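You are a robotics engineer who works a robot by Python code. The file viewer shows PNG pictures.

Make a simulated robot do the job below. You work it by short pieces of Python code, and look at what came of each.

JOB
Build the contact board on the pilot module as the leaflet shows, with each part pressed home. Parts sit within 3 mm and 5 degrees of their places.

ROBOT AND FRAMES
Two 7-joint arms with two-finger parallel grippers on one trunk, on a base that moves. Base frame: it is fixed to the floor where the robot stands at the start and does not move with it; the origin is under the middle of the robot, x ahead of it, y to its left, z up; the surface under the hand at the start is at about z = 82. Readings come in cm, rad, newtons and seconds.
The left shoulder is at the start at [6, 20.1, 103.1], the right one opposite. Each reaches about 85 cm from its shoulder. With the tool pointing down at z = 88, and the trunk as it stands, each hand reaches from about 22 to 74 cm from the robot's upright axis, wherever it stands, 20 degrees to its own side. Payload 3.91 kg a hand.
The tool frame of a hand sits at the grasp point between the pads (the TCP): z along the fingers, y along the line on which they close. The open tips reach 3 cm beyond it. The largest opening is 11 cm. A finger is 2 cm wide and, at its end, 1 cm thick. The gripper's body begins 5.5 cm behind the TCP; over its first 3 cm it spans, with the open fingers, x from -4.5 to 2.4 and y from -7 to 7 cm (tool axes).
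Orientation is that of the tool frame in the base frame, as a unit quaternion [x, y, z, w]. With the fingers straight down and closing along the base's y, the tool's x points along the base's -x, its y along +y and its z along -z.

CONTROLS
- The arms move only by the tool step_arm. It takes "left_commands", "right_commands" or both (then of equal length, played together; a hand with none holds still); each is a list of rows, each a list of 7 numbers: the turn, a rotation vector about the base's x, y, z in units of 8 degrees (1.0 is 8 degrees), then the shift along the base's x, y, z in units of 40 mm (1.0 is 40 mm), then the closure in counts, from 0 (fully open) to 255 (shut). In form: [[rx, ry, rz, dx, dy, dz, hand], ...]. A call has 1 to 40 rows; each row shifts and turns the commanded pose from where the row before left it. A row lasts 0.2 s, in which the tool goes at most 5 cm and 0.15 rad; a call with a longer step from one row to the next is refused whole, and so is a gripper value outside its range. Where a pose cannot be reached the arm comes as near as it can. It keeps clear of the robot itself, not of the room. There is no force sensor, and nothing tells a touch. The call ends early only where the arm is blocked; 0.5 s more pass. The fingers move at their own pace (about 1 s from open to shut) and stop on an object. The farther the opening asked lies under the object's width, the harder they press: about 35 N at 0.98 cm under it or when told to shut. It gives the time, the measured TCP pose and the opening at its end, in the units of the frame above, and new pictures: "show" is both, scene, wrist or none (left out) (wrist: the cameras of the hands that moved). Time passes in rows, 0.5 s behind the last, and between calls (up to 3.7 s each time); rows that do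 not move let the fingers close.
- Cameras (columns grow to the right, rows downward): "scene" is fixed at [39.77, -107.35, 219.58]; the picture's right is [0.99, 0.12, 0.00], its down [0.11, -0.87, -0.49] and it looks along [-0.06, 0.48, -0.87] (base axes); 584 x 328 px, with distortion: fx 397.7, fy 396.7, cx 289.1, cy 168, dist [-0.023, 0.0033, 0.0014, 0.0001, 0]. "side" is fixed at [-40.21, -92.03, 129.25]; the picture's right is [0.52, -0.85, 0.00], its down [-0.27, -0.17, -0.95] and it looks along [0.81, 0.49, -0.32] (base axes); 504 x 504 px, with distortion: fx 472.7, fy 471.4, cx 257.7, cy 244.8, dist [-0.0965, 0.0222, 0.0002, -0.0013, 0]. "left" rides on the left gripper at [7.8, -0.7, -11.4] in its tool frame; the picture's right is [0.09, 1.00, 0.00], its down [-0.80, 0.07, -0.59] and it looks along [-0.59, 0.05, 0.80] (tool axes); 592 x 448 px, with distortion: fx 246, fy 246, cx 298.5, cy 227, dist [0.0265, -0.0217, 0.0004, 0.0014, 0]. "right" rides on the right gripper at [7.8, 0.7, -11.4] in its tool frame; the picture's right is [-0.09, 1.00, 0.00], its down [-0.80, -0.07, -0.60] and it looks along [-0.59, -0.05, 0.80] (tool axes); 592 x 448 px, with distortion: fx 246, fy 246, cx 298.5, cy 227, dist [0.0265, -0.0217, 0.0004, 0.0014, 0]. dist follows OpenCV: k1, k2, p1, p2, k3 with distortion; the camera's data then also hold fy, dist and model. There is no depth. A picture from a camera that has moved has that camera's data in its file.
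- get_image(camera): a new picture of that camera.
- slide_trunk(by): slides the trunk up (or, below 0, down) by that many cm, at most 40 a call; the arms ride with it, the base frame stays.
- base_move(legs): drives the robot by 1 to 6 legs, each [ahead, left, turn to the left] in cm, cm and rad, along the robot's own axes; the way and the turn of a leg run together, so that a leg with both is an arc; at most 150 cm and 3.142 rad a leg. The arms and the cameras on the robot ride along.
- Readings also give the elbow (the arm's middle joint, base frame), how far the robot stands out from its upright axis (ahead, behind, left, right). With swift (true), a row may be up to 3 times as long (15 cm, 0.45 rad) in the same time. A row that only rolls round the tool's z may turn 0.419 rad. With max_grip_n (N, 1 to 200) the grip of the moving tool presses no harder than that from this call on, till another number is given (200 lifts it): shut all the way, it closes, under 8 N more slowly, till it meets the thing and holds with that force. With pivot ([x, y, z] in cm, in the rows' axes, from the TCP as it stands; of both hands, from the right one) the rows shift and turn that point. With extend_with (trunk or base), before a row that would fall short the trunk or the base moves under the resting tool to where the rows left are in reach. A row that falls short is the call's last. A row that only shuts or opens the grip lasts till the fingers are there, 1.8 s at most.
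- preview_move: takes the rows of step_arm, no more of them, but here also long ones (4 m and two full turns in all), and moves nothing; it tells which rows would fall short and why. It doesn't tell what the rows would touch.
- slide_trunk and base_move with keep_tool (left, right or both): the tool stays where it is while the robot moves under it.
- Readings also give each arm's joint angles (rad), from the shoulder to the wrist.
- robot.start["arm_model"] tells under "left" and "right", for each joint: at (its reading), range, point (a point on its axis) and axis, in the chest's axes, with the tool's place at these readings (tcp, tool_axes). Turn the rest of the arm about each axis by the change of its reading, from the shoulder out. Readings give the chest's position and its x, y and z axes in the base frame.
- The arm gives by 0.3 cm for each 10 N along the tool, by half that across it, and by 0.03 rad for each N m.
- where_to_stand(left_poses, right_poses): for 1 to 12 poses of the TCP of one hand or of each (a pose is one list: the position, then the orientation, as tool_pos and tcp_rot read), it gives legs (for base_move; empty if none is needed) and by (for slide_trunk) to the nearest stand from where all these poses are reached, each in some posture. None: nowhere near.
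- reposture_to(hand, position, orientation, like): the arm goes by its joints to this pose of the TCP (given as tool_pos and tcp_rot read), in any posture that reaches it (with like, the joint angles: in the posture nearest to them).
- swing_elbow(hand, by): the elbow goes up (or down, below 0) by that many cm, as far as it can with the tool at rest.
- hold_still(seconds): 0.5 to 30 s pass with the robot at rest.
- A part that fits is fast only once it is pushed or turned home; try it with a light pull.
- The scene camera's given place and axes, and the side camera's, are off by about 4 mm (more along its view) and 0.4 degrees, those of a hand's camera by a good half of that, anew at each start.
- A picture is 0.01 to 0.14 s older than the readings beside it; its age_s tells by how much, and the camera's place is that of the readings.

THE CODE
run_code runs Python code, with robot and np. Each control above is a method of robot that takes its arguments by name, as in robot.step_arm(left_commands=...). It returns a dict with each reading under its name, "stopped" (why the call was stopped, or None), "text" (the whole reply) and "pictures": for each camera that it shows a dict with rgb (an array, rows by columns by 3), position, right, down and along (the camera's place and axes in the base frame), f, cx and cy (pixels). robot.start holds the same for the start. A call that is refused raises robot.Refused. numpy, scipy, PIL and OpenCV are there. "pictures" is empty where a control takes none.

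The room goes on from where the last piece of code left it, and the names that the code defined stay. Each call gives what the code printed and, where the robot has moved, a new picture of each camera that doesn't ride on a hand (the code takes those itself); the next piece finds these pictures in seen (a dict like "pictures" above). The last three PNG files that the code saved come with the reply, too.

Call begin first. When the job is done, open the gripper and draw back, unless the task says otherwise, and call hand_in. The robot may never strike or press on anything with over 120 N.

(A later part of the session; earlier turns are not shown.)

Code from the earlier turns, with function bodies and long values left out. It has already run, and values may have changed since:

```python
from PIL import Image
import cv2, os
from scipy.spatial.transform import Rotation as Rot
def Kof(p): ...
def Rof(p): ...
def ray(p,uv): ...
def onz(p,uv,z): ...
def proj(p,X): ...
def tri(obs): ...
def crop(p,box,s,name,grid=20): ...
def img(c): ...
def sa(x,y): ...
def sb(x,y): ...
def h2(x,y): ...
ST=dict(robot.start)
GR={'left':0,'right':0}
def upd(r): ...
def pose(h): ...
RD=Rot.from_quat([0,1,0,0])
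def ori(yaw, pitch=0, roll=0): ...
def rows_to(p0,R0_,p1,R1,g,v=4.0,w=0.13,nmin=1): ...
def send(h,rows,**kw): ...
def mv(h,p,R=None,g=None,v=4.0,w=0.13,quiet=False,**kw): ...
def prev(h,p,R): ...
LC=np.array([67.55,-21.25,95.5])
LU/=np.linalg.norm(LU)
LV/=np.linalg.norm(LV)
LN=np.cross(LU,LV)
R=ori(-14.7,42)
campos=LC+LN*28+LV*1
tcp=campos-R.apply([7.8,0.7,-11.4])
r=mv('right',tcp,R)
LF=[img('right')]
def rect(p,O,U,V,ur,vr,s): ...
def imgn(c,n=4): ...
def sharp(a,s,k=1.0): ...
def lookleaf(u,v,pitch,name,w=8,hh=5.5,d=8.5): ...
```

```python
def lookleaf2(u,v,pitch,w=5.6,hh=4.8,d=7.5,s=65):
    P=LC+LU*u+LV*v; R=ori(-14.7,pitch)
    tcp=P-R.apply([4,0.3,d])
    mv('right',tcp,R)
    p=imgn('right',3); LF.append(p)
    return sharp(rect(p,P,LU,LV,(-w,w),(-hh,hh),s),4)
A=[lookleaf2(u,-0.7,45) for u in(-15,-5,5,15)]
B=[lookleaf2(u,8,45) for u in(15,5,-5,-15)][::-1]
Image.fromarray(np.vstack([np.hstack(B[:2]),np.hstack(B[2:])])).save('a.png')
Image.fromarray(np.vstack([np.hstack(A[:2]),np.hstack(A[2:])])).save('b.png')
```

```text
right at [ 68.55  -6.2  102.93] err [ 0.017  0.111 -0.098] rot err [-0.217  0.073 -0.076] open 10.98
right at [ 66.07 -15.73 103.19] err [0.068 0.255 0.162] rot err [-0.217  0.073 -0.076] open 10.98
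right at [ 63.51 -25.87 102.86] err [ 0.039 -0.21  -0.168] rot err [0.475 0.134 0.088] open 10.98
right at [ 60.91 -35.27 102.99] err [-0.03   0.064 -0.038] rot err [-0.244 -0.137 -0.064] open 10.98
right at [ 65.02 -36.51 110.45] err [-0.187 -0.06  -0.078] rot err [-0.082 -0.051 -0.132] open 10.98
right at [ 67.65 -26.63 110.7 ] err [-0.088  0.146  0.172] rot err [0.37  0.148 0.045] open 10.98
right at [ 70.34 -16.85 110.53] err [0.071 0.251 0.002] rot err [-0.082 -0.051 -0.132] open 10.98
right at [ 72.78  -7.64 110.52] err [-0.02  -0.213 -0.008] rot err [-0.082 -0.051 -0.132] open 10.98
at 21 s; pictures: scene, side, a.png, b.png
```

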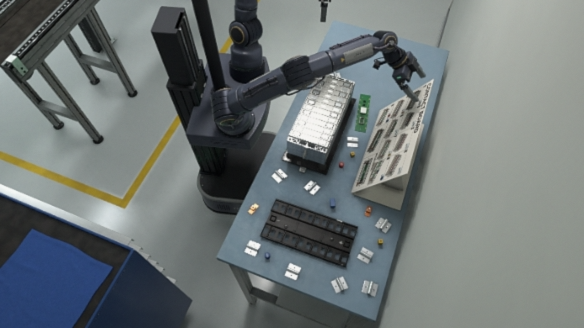

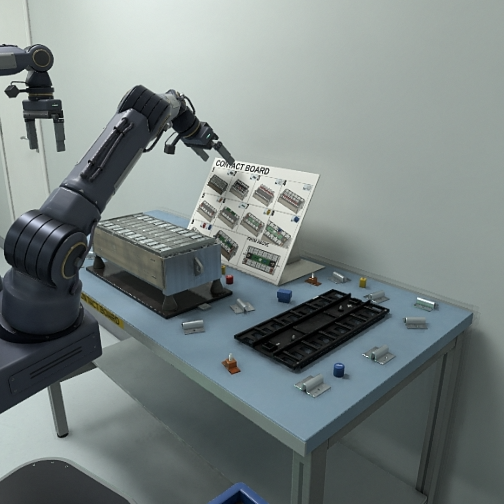

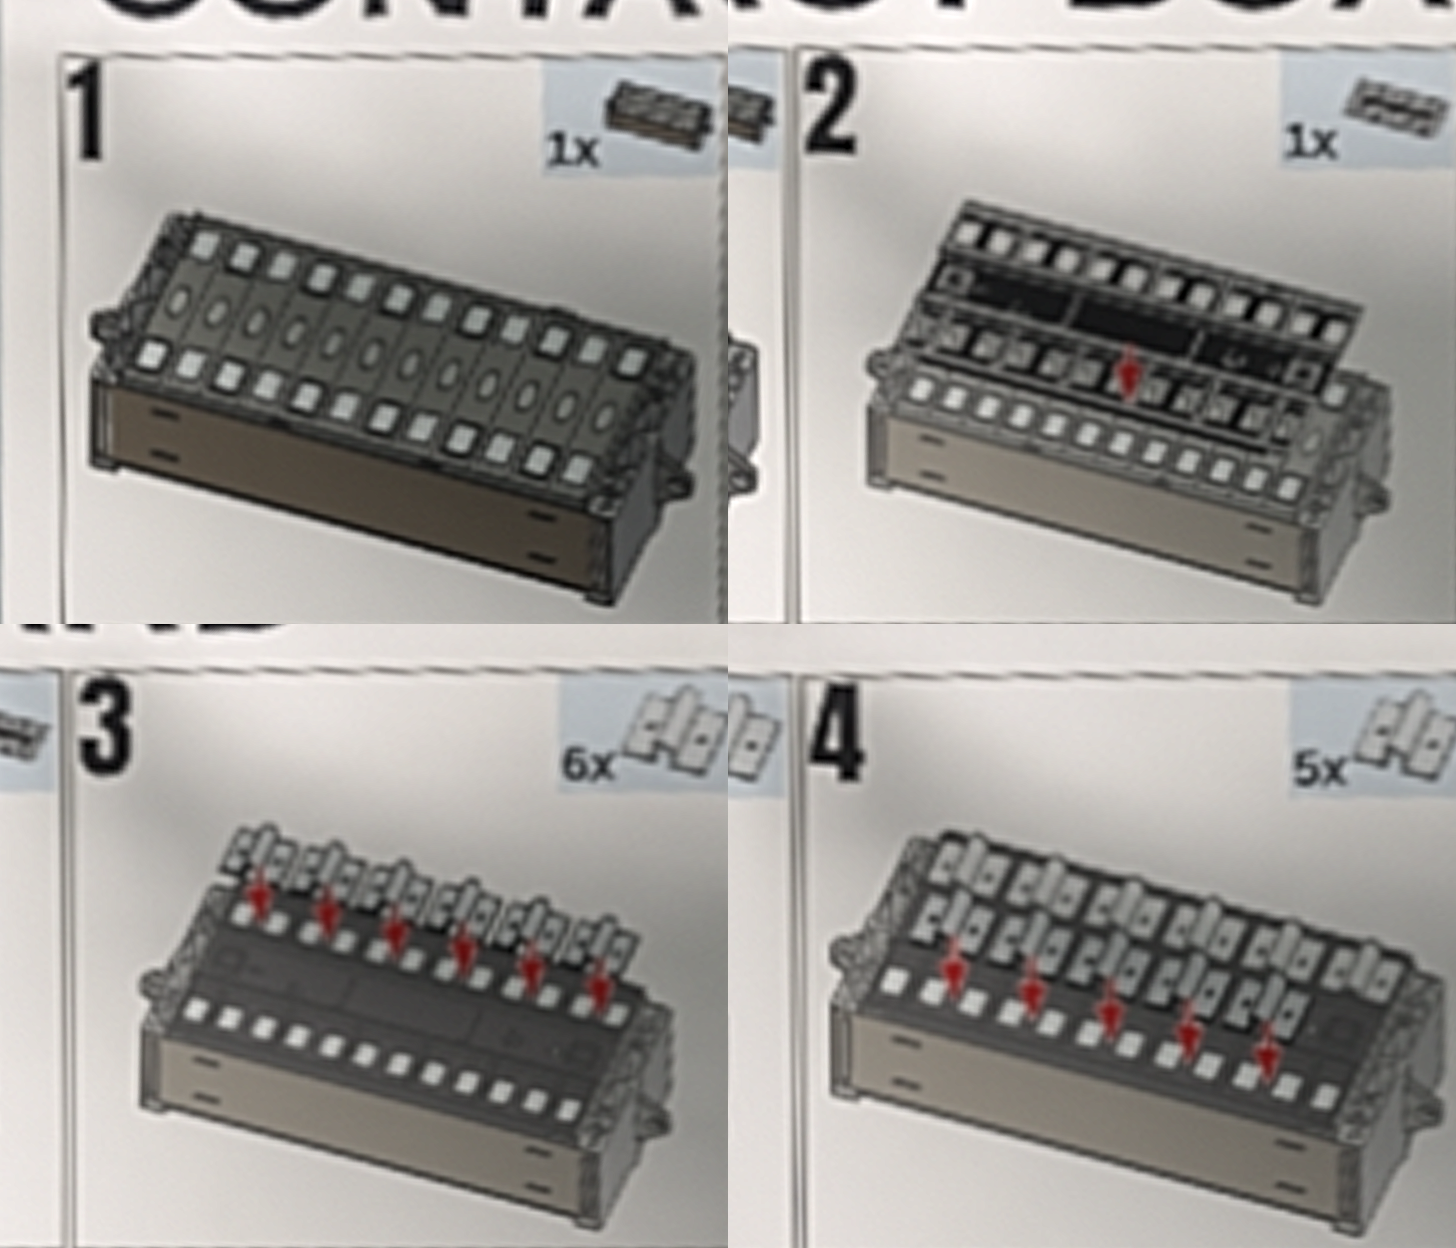

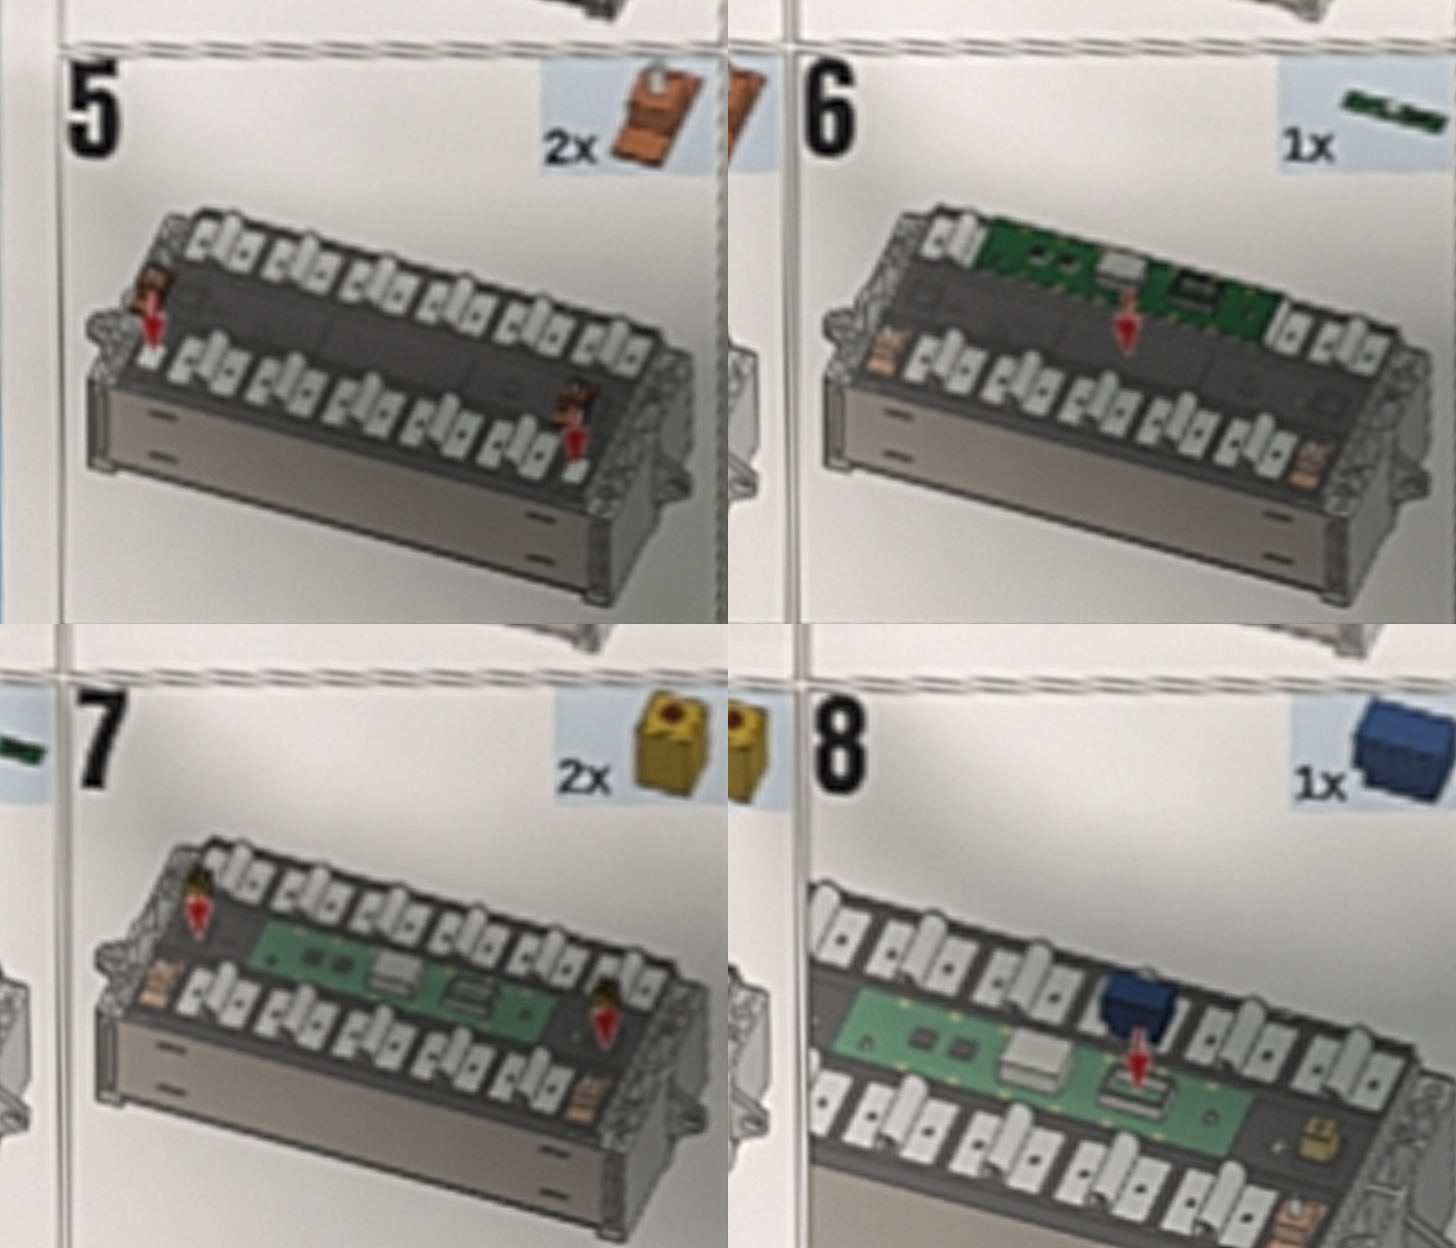

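```python
mv('right',[58,-10,116],ori(-14.7,20))
mv('right',[44,-12,108],ori(-14.7,-12))
PS=[]
for i in range(8):
    d=[0.5,0,0] if i%2==0 else [-0.5,0,0]
    r=send('right',[[0,0,0]+d+[0]])
    p=img('right'); PS.append(p)
    print(r['right_tool_pos'],r['right_tcp_rot'],r['right_joint angles'],r['chest position'],p['position'],r['time_s'])
g=lambda p: cv2.cvtColor(p['rgb'],cv2.COLOR_RGB2GRAY)[10:180,100:500].astype('f4')
for i in range(2,8): print(i,cv2.phaseCorrelate(g(PS[i%2]),g(PS[i]),cv2.createHanningWindow((400,170),cv2.CV_32F)))
crop(PS[-1],(0,0,592,280),3,'a.png')
```

```text
right at [ 58.17  -9.9  116.  ] err [0.17 0.1  0.  ] rot err [ 0.15  -0.33   0.389] open 10.98
right at [ 43.85 -12.17 107.87] err [-0.15 -0.17 -0.13] rot err [0.123 0.371 0.018] open 10.98
[45.85, -12.1, 107.87] [0.127, 0.986, 0.014, -0.107] [0.033, 0.562, 0.572, 1.34, -0.44, 1.658, 0.845] [0.13, 0.0, 103.06] [ 41.   -10.12 120.63] 24.4
[44.08, -12.09, 108.07] [0.127, 0.986, 0.014, -0.107] [0.045, 0.506, 0.579, 1.419, -0.415, 1.628, 0.857] [0.12, 0.0, 103.06] [ 39.11 -10.22 120.78] 25.1
[45.99, -12.33, 108.06] [0.127, 0.986, 0.014, -0.107] [0.028, 0.56, 0.565, 1.333, -0.438, 1.662, 0.838] [0.15, 0.0, 103.06] [ 41.29 -10.28 120.69] 25.7
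[43.98, -12.28, 107.91] [0.127, 0.986, 0.014, -0.107] [0.04, 0.506, 0.571, 1.417, -0.412, 1.63, 0.855] [0.12, 0.01, 103.06] [ 39.23 -10.26 120.74] 26.3
[46.03, -12.15, 108.1] [0.126, 0.986, 0.014, -0.108] [0.023, 0.559, 0.557, 1.332, -0.433, 1.663, 0.834] [0.22, 0.01, 103.07] [ 41.08 -10.3  120.86] 26.9
[44.04, -12.31, 108.09] [0.127, 0.986, 0.014, -0.107] [0.059, 0.508, 0.599, 1.419, -0.422, 1.635, 0.862] [0.18, 0.0, 103.09] [ 39.09 -10.37 120.73] 27.5
[45.89, -12.32, 107.9] [0.127, 0.986, 0.014, -0.107] [0.04, 0.562, 0.583, 1.34, -0.445, 1.662, 0.845] [0.21, 0.0, 103.09] [ 41.03 -10.38 120.74] 28.1
[43.94, -12.33, 108.05] [0.127, 0.986, 0.014, -0.107] [0.054, 0.506, 0.59, 1.422, -0.419, 1.63, 0.86] [0.18, 0.0, 103.09] [ 39.13 -10.28 120.67] 28.8
2 ((0.5326734226191263, -1.9873029152389563), 0.761446144633823)
3 ((0.11440461605209862, -0.19680863058458442), 0.9215461171468099)
4 ((0.4347165994691693, -1.7281575687766235), 0.8641305277082655)
5 ((1.3334108357650791, 0.04923249884613767), 0.8369611596001519)
6 ((1.1825946789392674, -0.8870268418370273), 0.8469638642205133)
7 ((0.8179027157462997, 0.8300083424504408), 0.890893208026886)
at 29 s; pictures: scene, side, a.png
```

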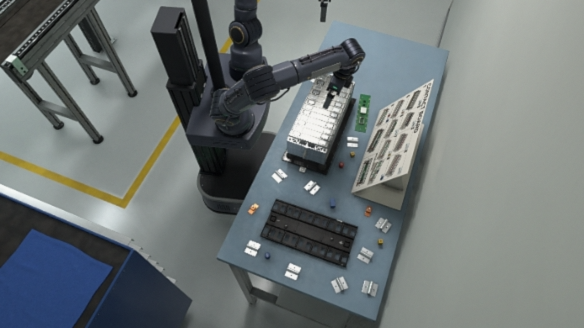

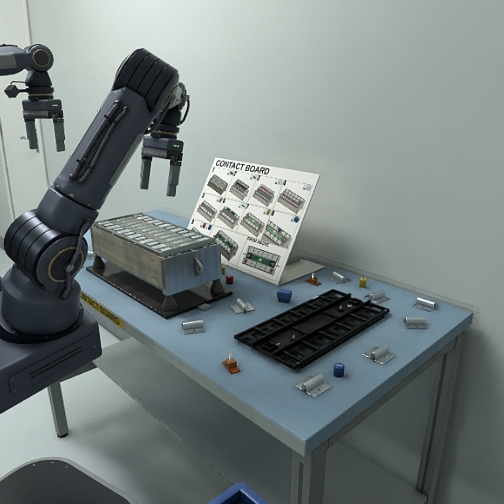

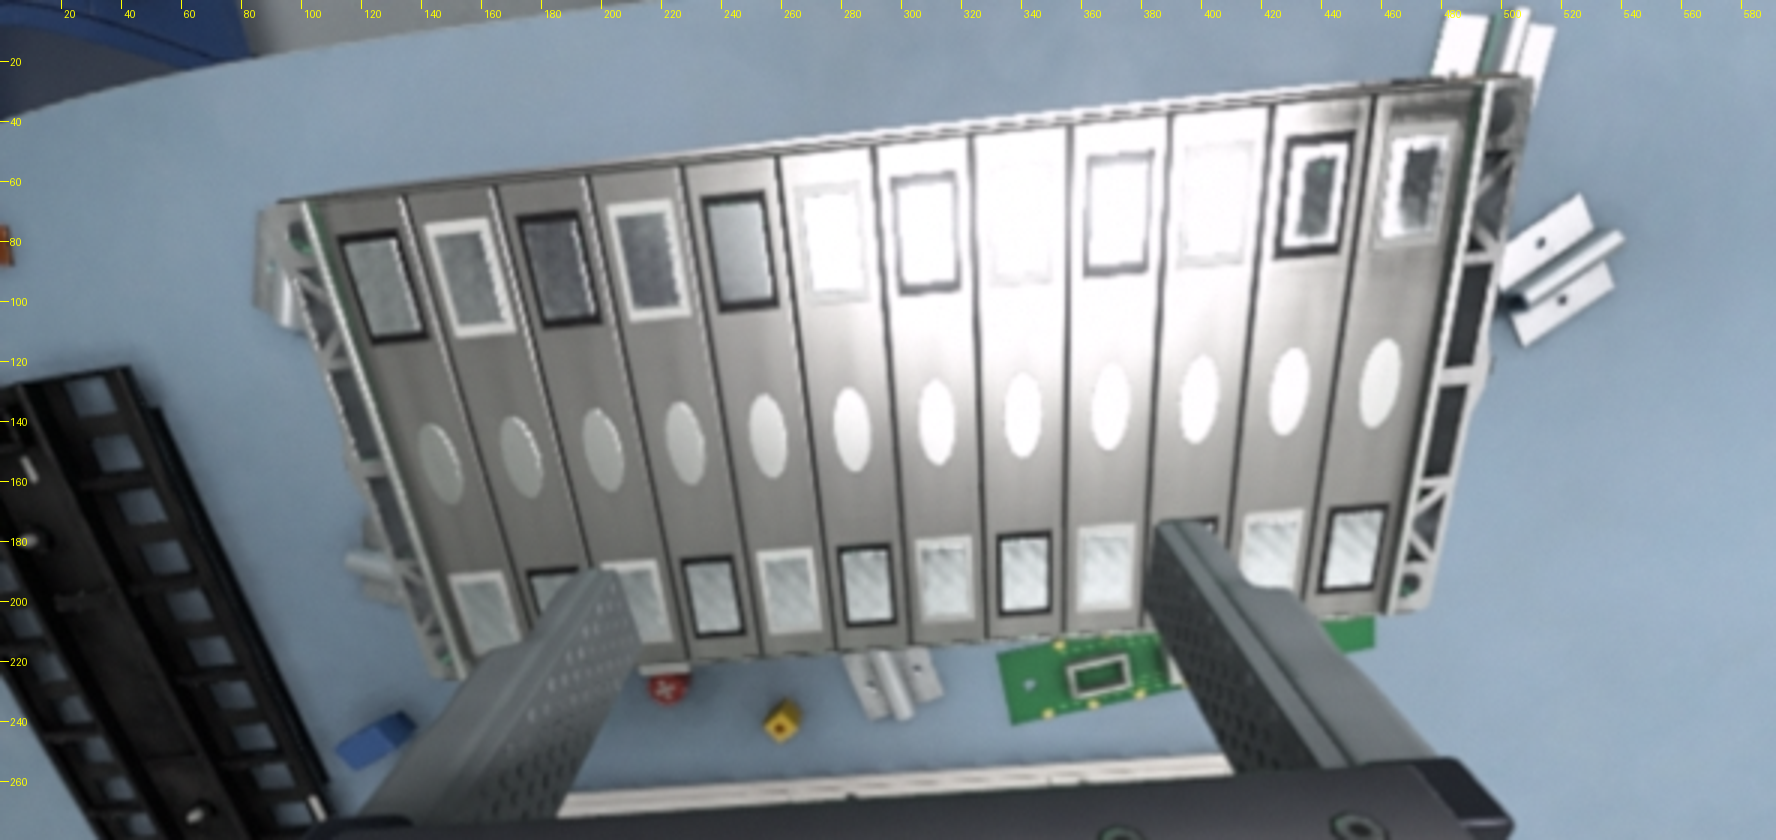

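```python
def settle(h,n=2): return send(h,[[0,0,0,0,0,0,GR[h]]]*n)
def shot(h='right',n=2):
    r=settle(h,2); p=imgn(h,n); p['tcp'],p['R']=pose(h); p['open']=ST[h+'_opening']; p['hand']=h; p['q']=ST[h+'_joint angles']; return p
def camat(h,C,R,**kw):
    return mv(h,np.array(C)-R.apply([7.8,0.7 if h=='right' else -0.7,-11.4]),R,**kw)
def top(p,c,yaw,ur,vr,z,s):
    # natural top view: picture right = -y rotated by yaw, up = +x rotated by yaw
    a=np.radians(yaw); V=np.array([np.cos(a),np.sin(a),0]); U=np.array([np.sin(a),-np.cos(a),0])
    return rect(p,np.array([c[0],c[1],z]),U,V,ur,vr,s)
MV=[]
for C,yw,pt in [([38,-22,116],-14.7,-10),([42,-2,116],-14.7,-10),([34,-10,120],-14.7,5),([40,-24,118],30,-5),([36,-2,118],-60,0),([42,2,118],-100,0),([38,-25,118],70,0)]:
    camat('right',C,ori(yw,pt)); MV.append(shot())
def sheet(ps,name,s=1.5,cols=2,box=(0,0,592,280)):
    ims=[cv2.resize(p['rgb'][box[1]:box[3],box[0]:box[2]],None,fx=s,fy=s,interpolation=cv2.INTER_CUBIC) for p in ps]
    while len(ims)%cols: ims.append(ims[0]*0)
    Image.fromarray(np.vstack([np.hstack(ims[i:i+cols]) for i in range(0,len(ims),cols)])).save(name)
sheet(MV,'a.png')
```

```text
right at [ 43.31 -23.83 103.44] err [-0.028  0.294  0.021] rot err [-0.27  -0.131 -0.044] open 10.98
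right at [ 47.42  -4.06 103.16] err [ 0.082  0.064 -0.259] rot err [-0.103  0.193  0.063] open 10.98
right at [ 42.07 -12.86 109.55] err [-0.229  0.041  0.227] rot err [ 0.135 -0.333  0.104] open 10.98
right at [ 46.14 -21.44 105.79] err [-0.079 -0.222 -0.174] rot err [ 0.289 -0.057  0.038] open 10.98
right at [ 39.49  -8.94 106.49] err [ 0.196  0.165 -0.11 ] rot err [-0.313 -0.084 -0.001] open 10.98
right at [ 39.89  -5.63 106.74] err [-0.066 -0.07   0.14 ] rot err [ 0.088  0.074 -0.139] open 10.98
right at [ 41.19 -17.7  106.48] err [-0.136  0.21  -0.12 ] rot err [-0.066  0.094 -0.044] open 10.98
at 49 s; pictures: scene, side, a.png
```

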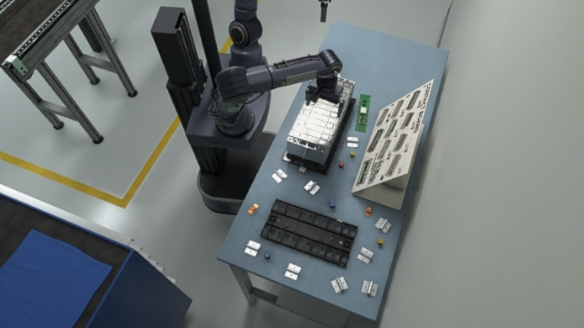

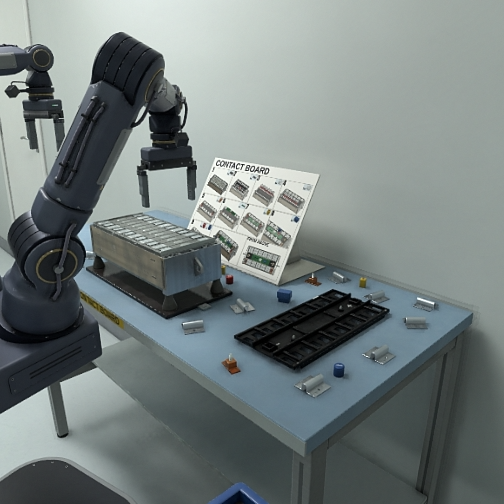

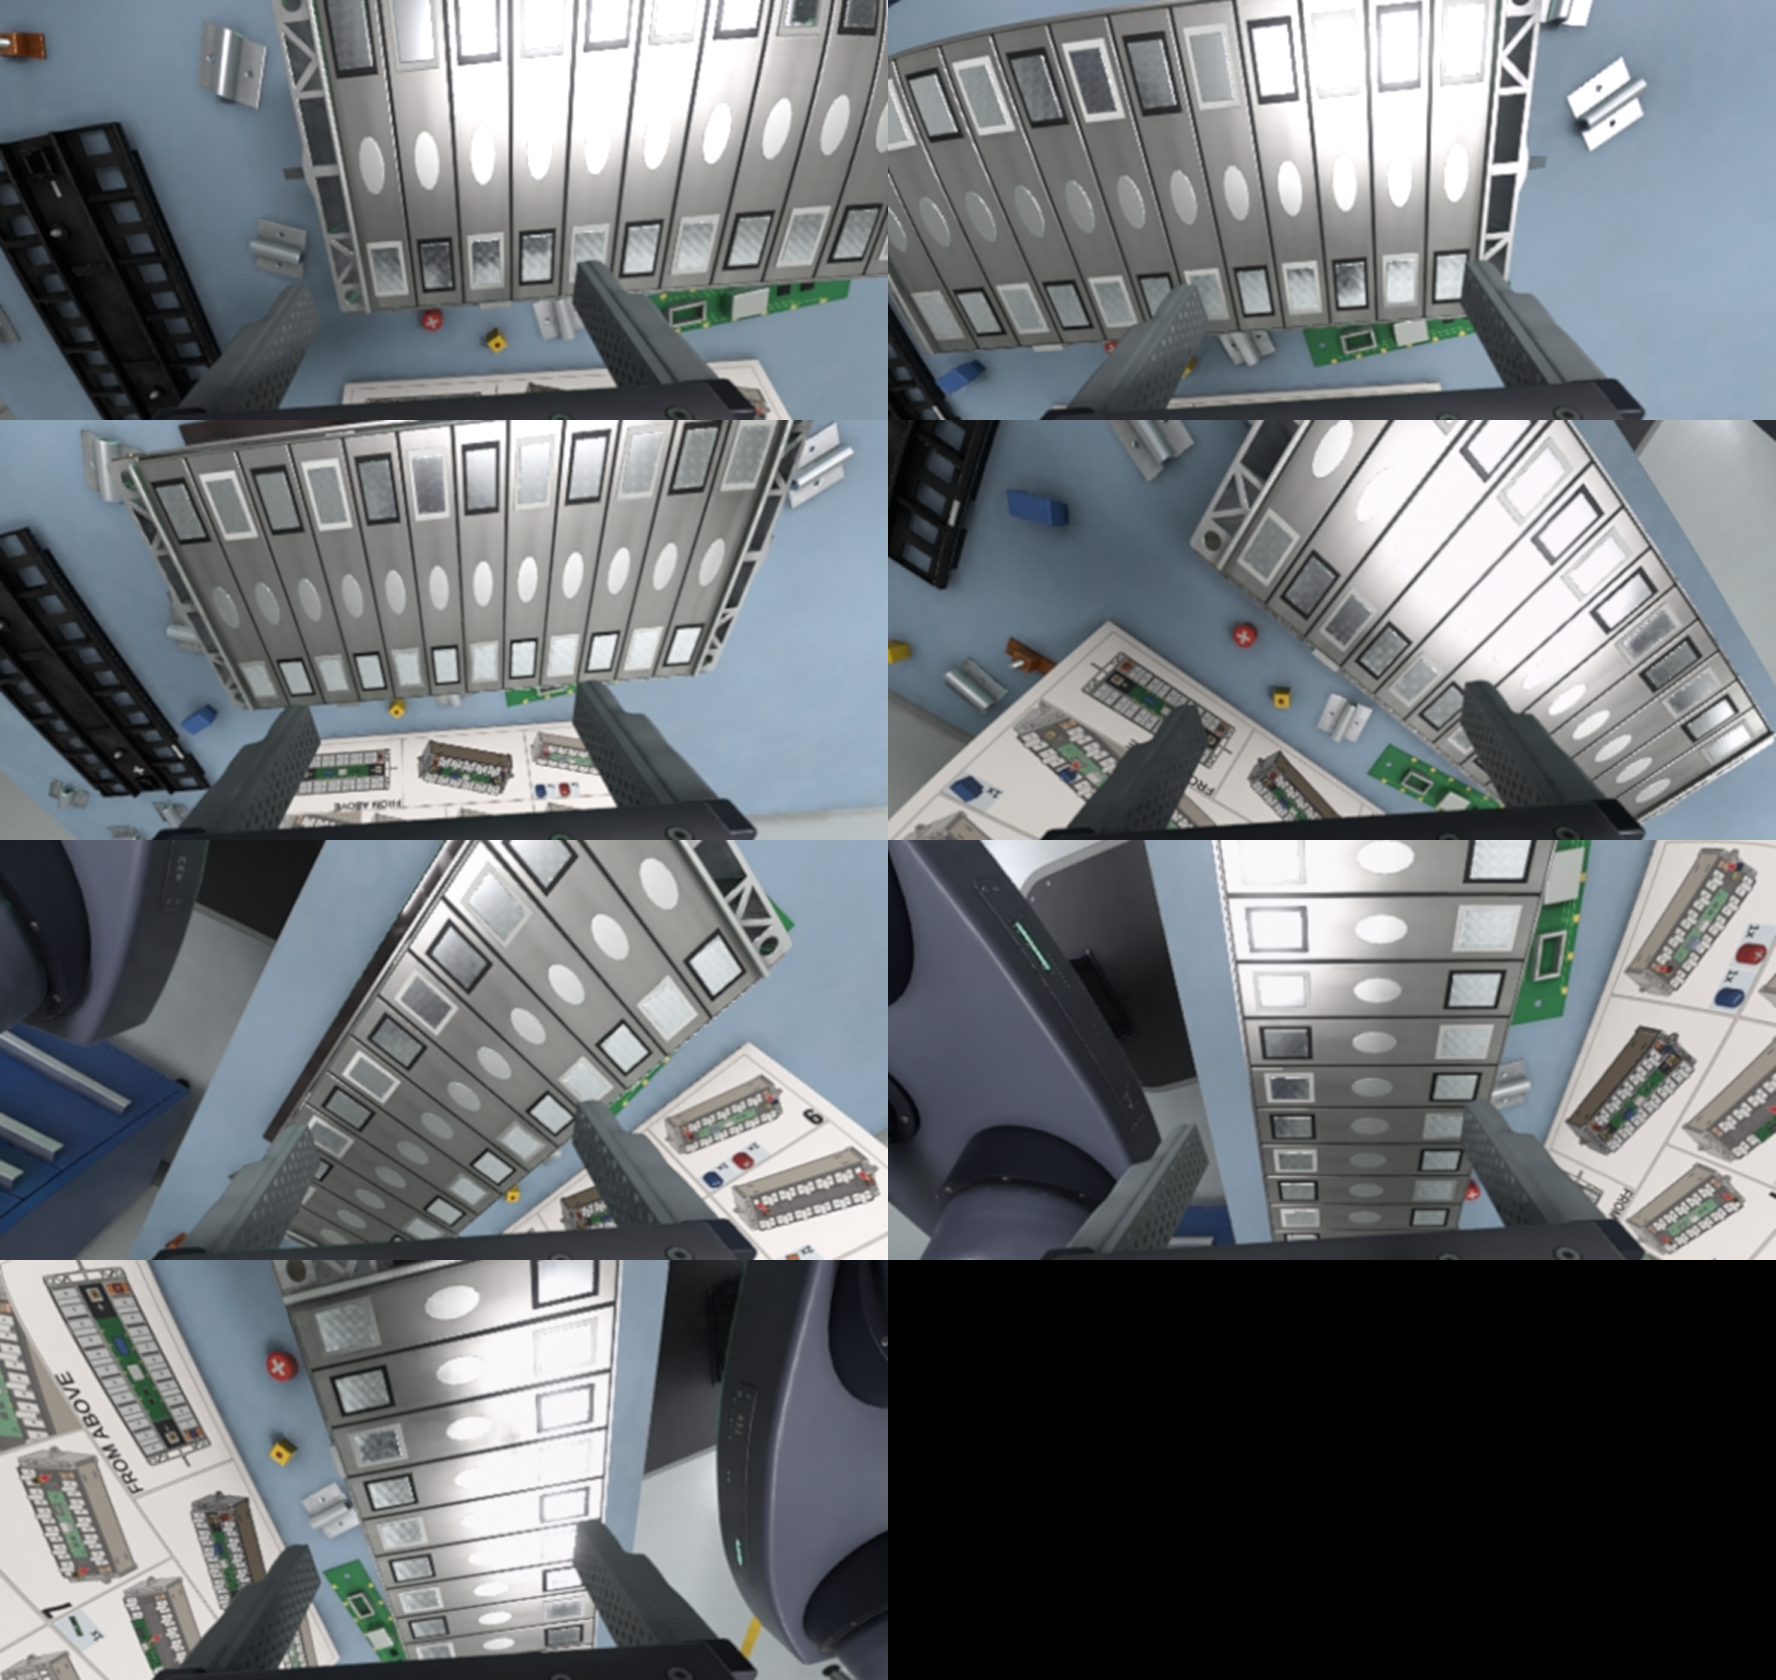

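```python
MC=np.array([41.0,-11.0]); 
ims=[top(p,MC,-14.7,(-20,20),(-10,10),95.0,22) for p in [PS[-1]]+MV]
Image.fromarray(np.vstack([np.hstack(ims[i:i+2]) for i in range(0,8,2)])).save('a.png')
```

```text
at 49 s; pictures: a.png
```

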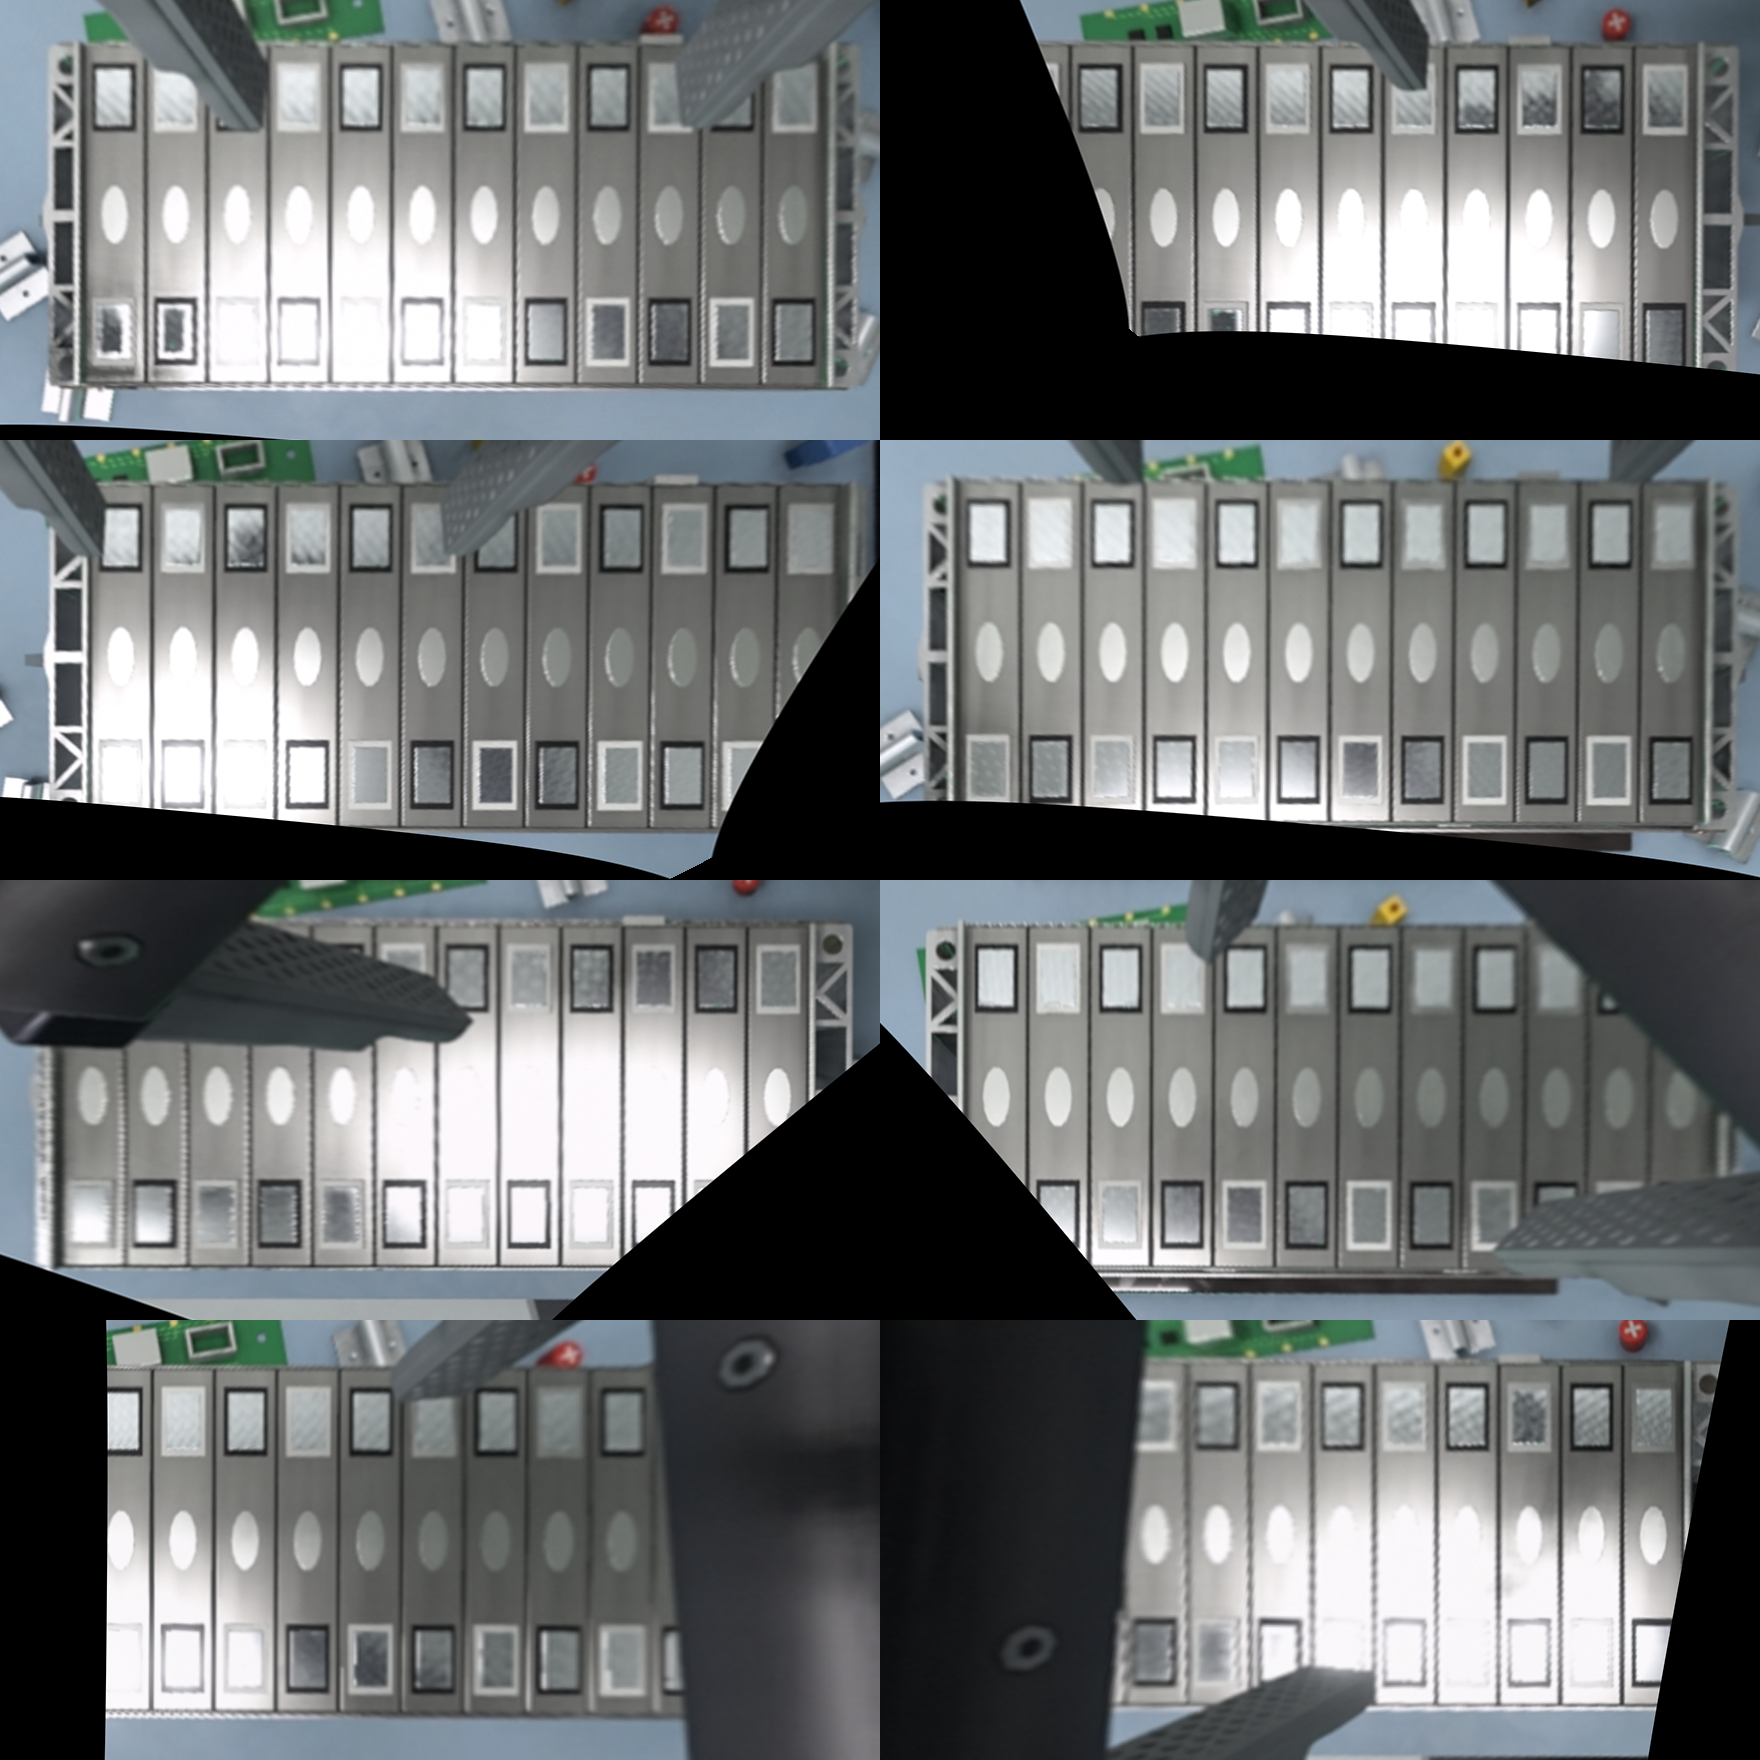

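```python
from scipy.optimize import least_squares
def axes(yaw):
    a=np.radians(yaw); return np.array([np.sin(a),-np.cos(a),0]),np.array([np.cos(a),np.sin(a),0])
def subpk(M):
    iy,ix=np.unravel_index(M.argmax(),M.shape)
    if iy in(0,M.shape[0]-1) or ix in(0,M.shape[1]-1): return None
    dx=.5*(M[iy,ix-1]-M[iy,ix+1])/(M[iy,ix-1]-2*M[iy,ix]+M[iy,ix+1]); dy=.5*(M[iy-1,ix]-M[iy+1,ix])/(M[iy-1,ix]-2*M[iy,ix]+M[iy+1,ix])
    return ix+dx,iy+dy,M[iy,ix]
def match(p,X,U,V,tf,hw,hh,sr,s=30,chan=None):
    # tf(u,v)->template value ; returns world point,pixel,score
    nw,nh,ns=int(hw*s),int(hh*s),int(sr*s)
    uu,vv=np.meshgrid(np.arange(-nw,nw+1)/s,np.arange(nh,-nh-1,-1)/s)
    T=cv2.GaussianBlur(tf(uu,vv).astype('f4'),(0,0),s*0.06)
    I=rect(p,X,U,V,(-(nw+ns)/s,(nw+ns+.5)/s),(-(nh+ns+.5)/s,(nh+ns)/s),s).astype('f4')
    if (I.sum(2)==0).mean()>0.15: return None
    I=I.mean(2) if chan is None else chan(I).astype('f4')
    M=cv2.matchTemplate(I,T,cv2.TM_CCOEFF_NORMED); k=subpk(M)
    if k is None: return None
    Y=X+U*(k[0]-ns)/s-V*(k[1]-ns)/s
    return Y,proj(p,Y),k[2]
def soft(d,w=0.03): return 1/(1+np.exp(np.clip(d/w*2,-40,40)))
def box(u,v,a,b): return soft(np.maximum(abs(u)-a,abs(v)-b))
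tf_frame=lambda u,v: 1-(box(u,v,.95,1.5)-box(u,v,.72,1.27))
tf_oval=lambda u,v: soft((np.hypot(u/.58,v/1.28)-1)*.7)
MP=np.array([40.95,-11.4,95.5,-14.7,2.73,5.25,0.0])  # x,y,z,yaw,pitch,row,dz frame
def modpts(M):
    U,V=axes(M[3]); out=[]
    for i in range(12):
        u=(i-5.5)*M[4]
        out.append(('o',M[:3]+U*u))
        out.append(('f',M[:3]+U*u+V*M[5]*(1 if i%2==0 else -1)+[0,0,M[6]]))
    return out
def findmod(p,M,sr=0.9):
    U,V=axes(M[3]); o=[]
    for j,(t,X) in enumerate(modpts(M)):
        uv=proj(p,X)
        if not(15<uv[0]<577 and 12<uv[1]<250): continue
        m=match(p,X,U,V,tf_oval if t=='o' else tf_frame,*((.9,1.6) if t=='o' else (1.15,1.75)),sr)
        if m and m[2]>0.75: o.append((j,m[1]))
    return o
VW=[PS[-1]]+MV
OB=[findmod(p,MP) for p in VW]; print([len(o) for o in OB])
def corr(p,e,n=None):
    # e: mount error in camera axes (rotvec,trans); n: per view error in base axes
    q=dict(p); R=Rof(p); Rn=Rot.from_rotvec(e[:3]).as_matrix().T@R; C=np.array(p['position'])+R.T@e[3:6]
    if n is not None:
        Q=Rot.from_rotvec(n[:3]).as_matrix(); Rn=Rn@Q.T; C=C+n[3:6]
    q['right'],q['down'],q['along']=Rn; q['position']=C; return q
def res(x):
    M=x[:7];e=x[7:13];r=[];P=np.array([X for t,X in modpts(M)])
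    for i,(p,o) in enumerate(zip(VW,OB)):
        n=x[13+6*i:19+6*i]; q=corr(p,e,n)
        r.append(((proj(q,P[[j for j,_ in o]])-np.array([uv for _,uv in o]))/0.25).ravel())
        r.append(n/np.r_[[0.002]*3,[0.08]*3])
    r.append(e/np.r_[[0.005]*3,[0.25]*3]); r.append([M[6]/0.2])
    return np.concatenate(r)
sol=least_squares(res,np.r_[MP,np.zeros(6+6*len(VW))],loss='soft_l1',f_scale=2,x_scale='jac')
x=sol.x; sd=np.sqrt(np.diag(np.linalg.inv(sol.jac.T@sol.jac)))
print(x[:7],sd[:7]);print(np.degrees(x[7:10]),x[10:13],np.degrees(sd[7:10]),sd[10:13]);print(np.c_[np.degrees(x[13:].reshape(-1,6)[:,:3]),x[13:].reshape(-1,6)[:,3:]]);print(np.sqrt(np.mean(sol.fun**2)))
```

```text
[14, 7, 10, 16, 11, 14, 9, 7]
[ 40.971 -11.248  95.892 -14.821   2.704   5.113   0.068] [0.051 0.049 0.212 0.197 0.012 0.024 0.014]
[ 0.335  0.051 -0.015] [0.243 0.035 0.058] [0.102 0.117 0.173] [0.061 0.122 0.184]
[[-0.034  0.062  0.006  0.004  0.054  0.103]
 [-0.05  -0.041  0.183  0.025  0.02  -0.089]
 [ 0.186 -0.03   0.04   0.025  0.025  0.166]
 [-0.066 -0.055 -0.033 -0.003 -0.056 -0.017]
 [ 0.019  0.016 -0.146 -0.048 -0.012 -0.056]
 [ 0.023 -0.022  0.022  0.021 -0.065  0.012]
 [ 0.206 -0.001  0.006 -0.027  0.03  -0.038]
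 [ 0.05  -0.027 -0.07   0.001  0.001 -0.029]]
0.8560294803768341
at 49 s; pictures: none, as the robot has not moved
```

```python
MP=x[:7].copy(); EM={'right':x[7:13].copy(),'left':np.zeros(6)}
mv('right',[42,-35,108],ori(10))
CV=[]
for C,yw,pt in [([30,-54,108],-14,-10),([42,-57,108],-14,-10),([42,-48,104],-104,-5),([32,-46,104],-104,-5),([50,-50,104],-104,-5)]:
    r=camat('right',C,ori(yw,pt)); CV.append(shot())
def gam(a,g=0.5): return (255*(a/255.)**g).astype('u1')
def gp(p,g=0.5): q=dict(p); q['rgb']=gam(p['rgb'],g); return q
sheet([gp(p) for p in CV[:2]],'a.png',3,1)
sheet([gp(p) for p in CV[2:]],'b.png',2.5,1)
```

```text
right at [ 42.13 -35.22 107.94] err [ 0.13 -0.22 -0.06] rot err [-0.238  0.094  0.212] open 10.98
right at [ 35.28 -56.    95.43] err [-0.083  0.059  0.011] rot err [0.063 0.047 0.159] open 10.98
right at [ 47.36 -59.19  95.48] err [-0.003 -0.131  0.061] rot err [ 0.128  0.049 -0.431] open 10.98
right at [ 39.67 -54.3   91.86] err [-0.011  0.106 -0.104] rot err [-0.083  0.133  0.016] open 10.98
right at [ 29.62 -52.55  92.2 ] err [-0.061 -0.144  0.236] rot err [-0.214 -0.247 -0.233] open 10.98
right at [ 47.7  -56.04  91.54] err [ 0.019  0.366 -0.424] rot err [ 0.125 -0.14   0.097] open 10.98
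at 62 s; pictures: scene, side, a.png
```

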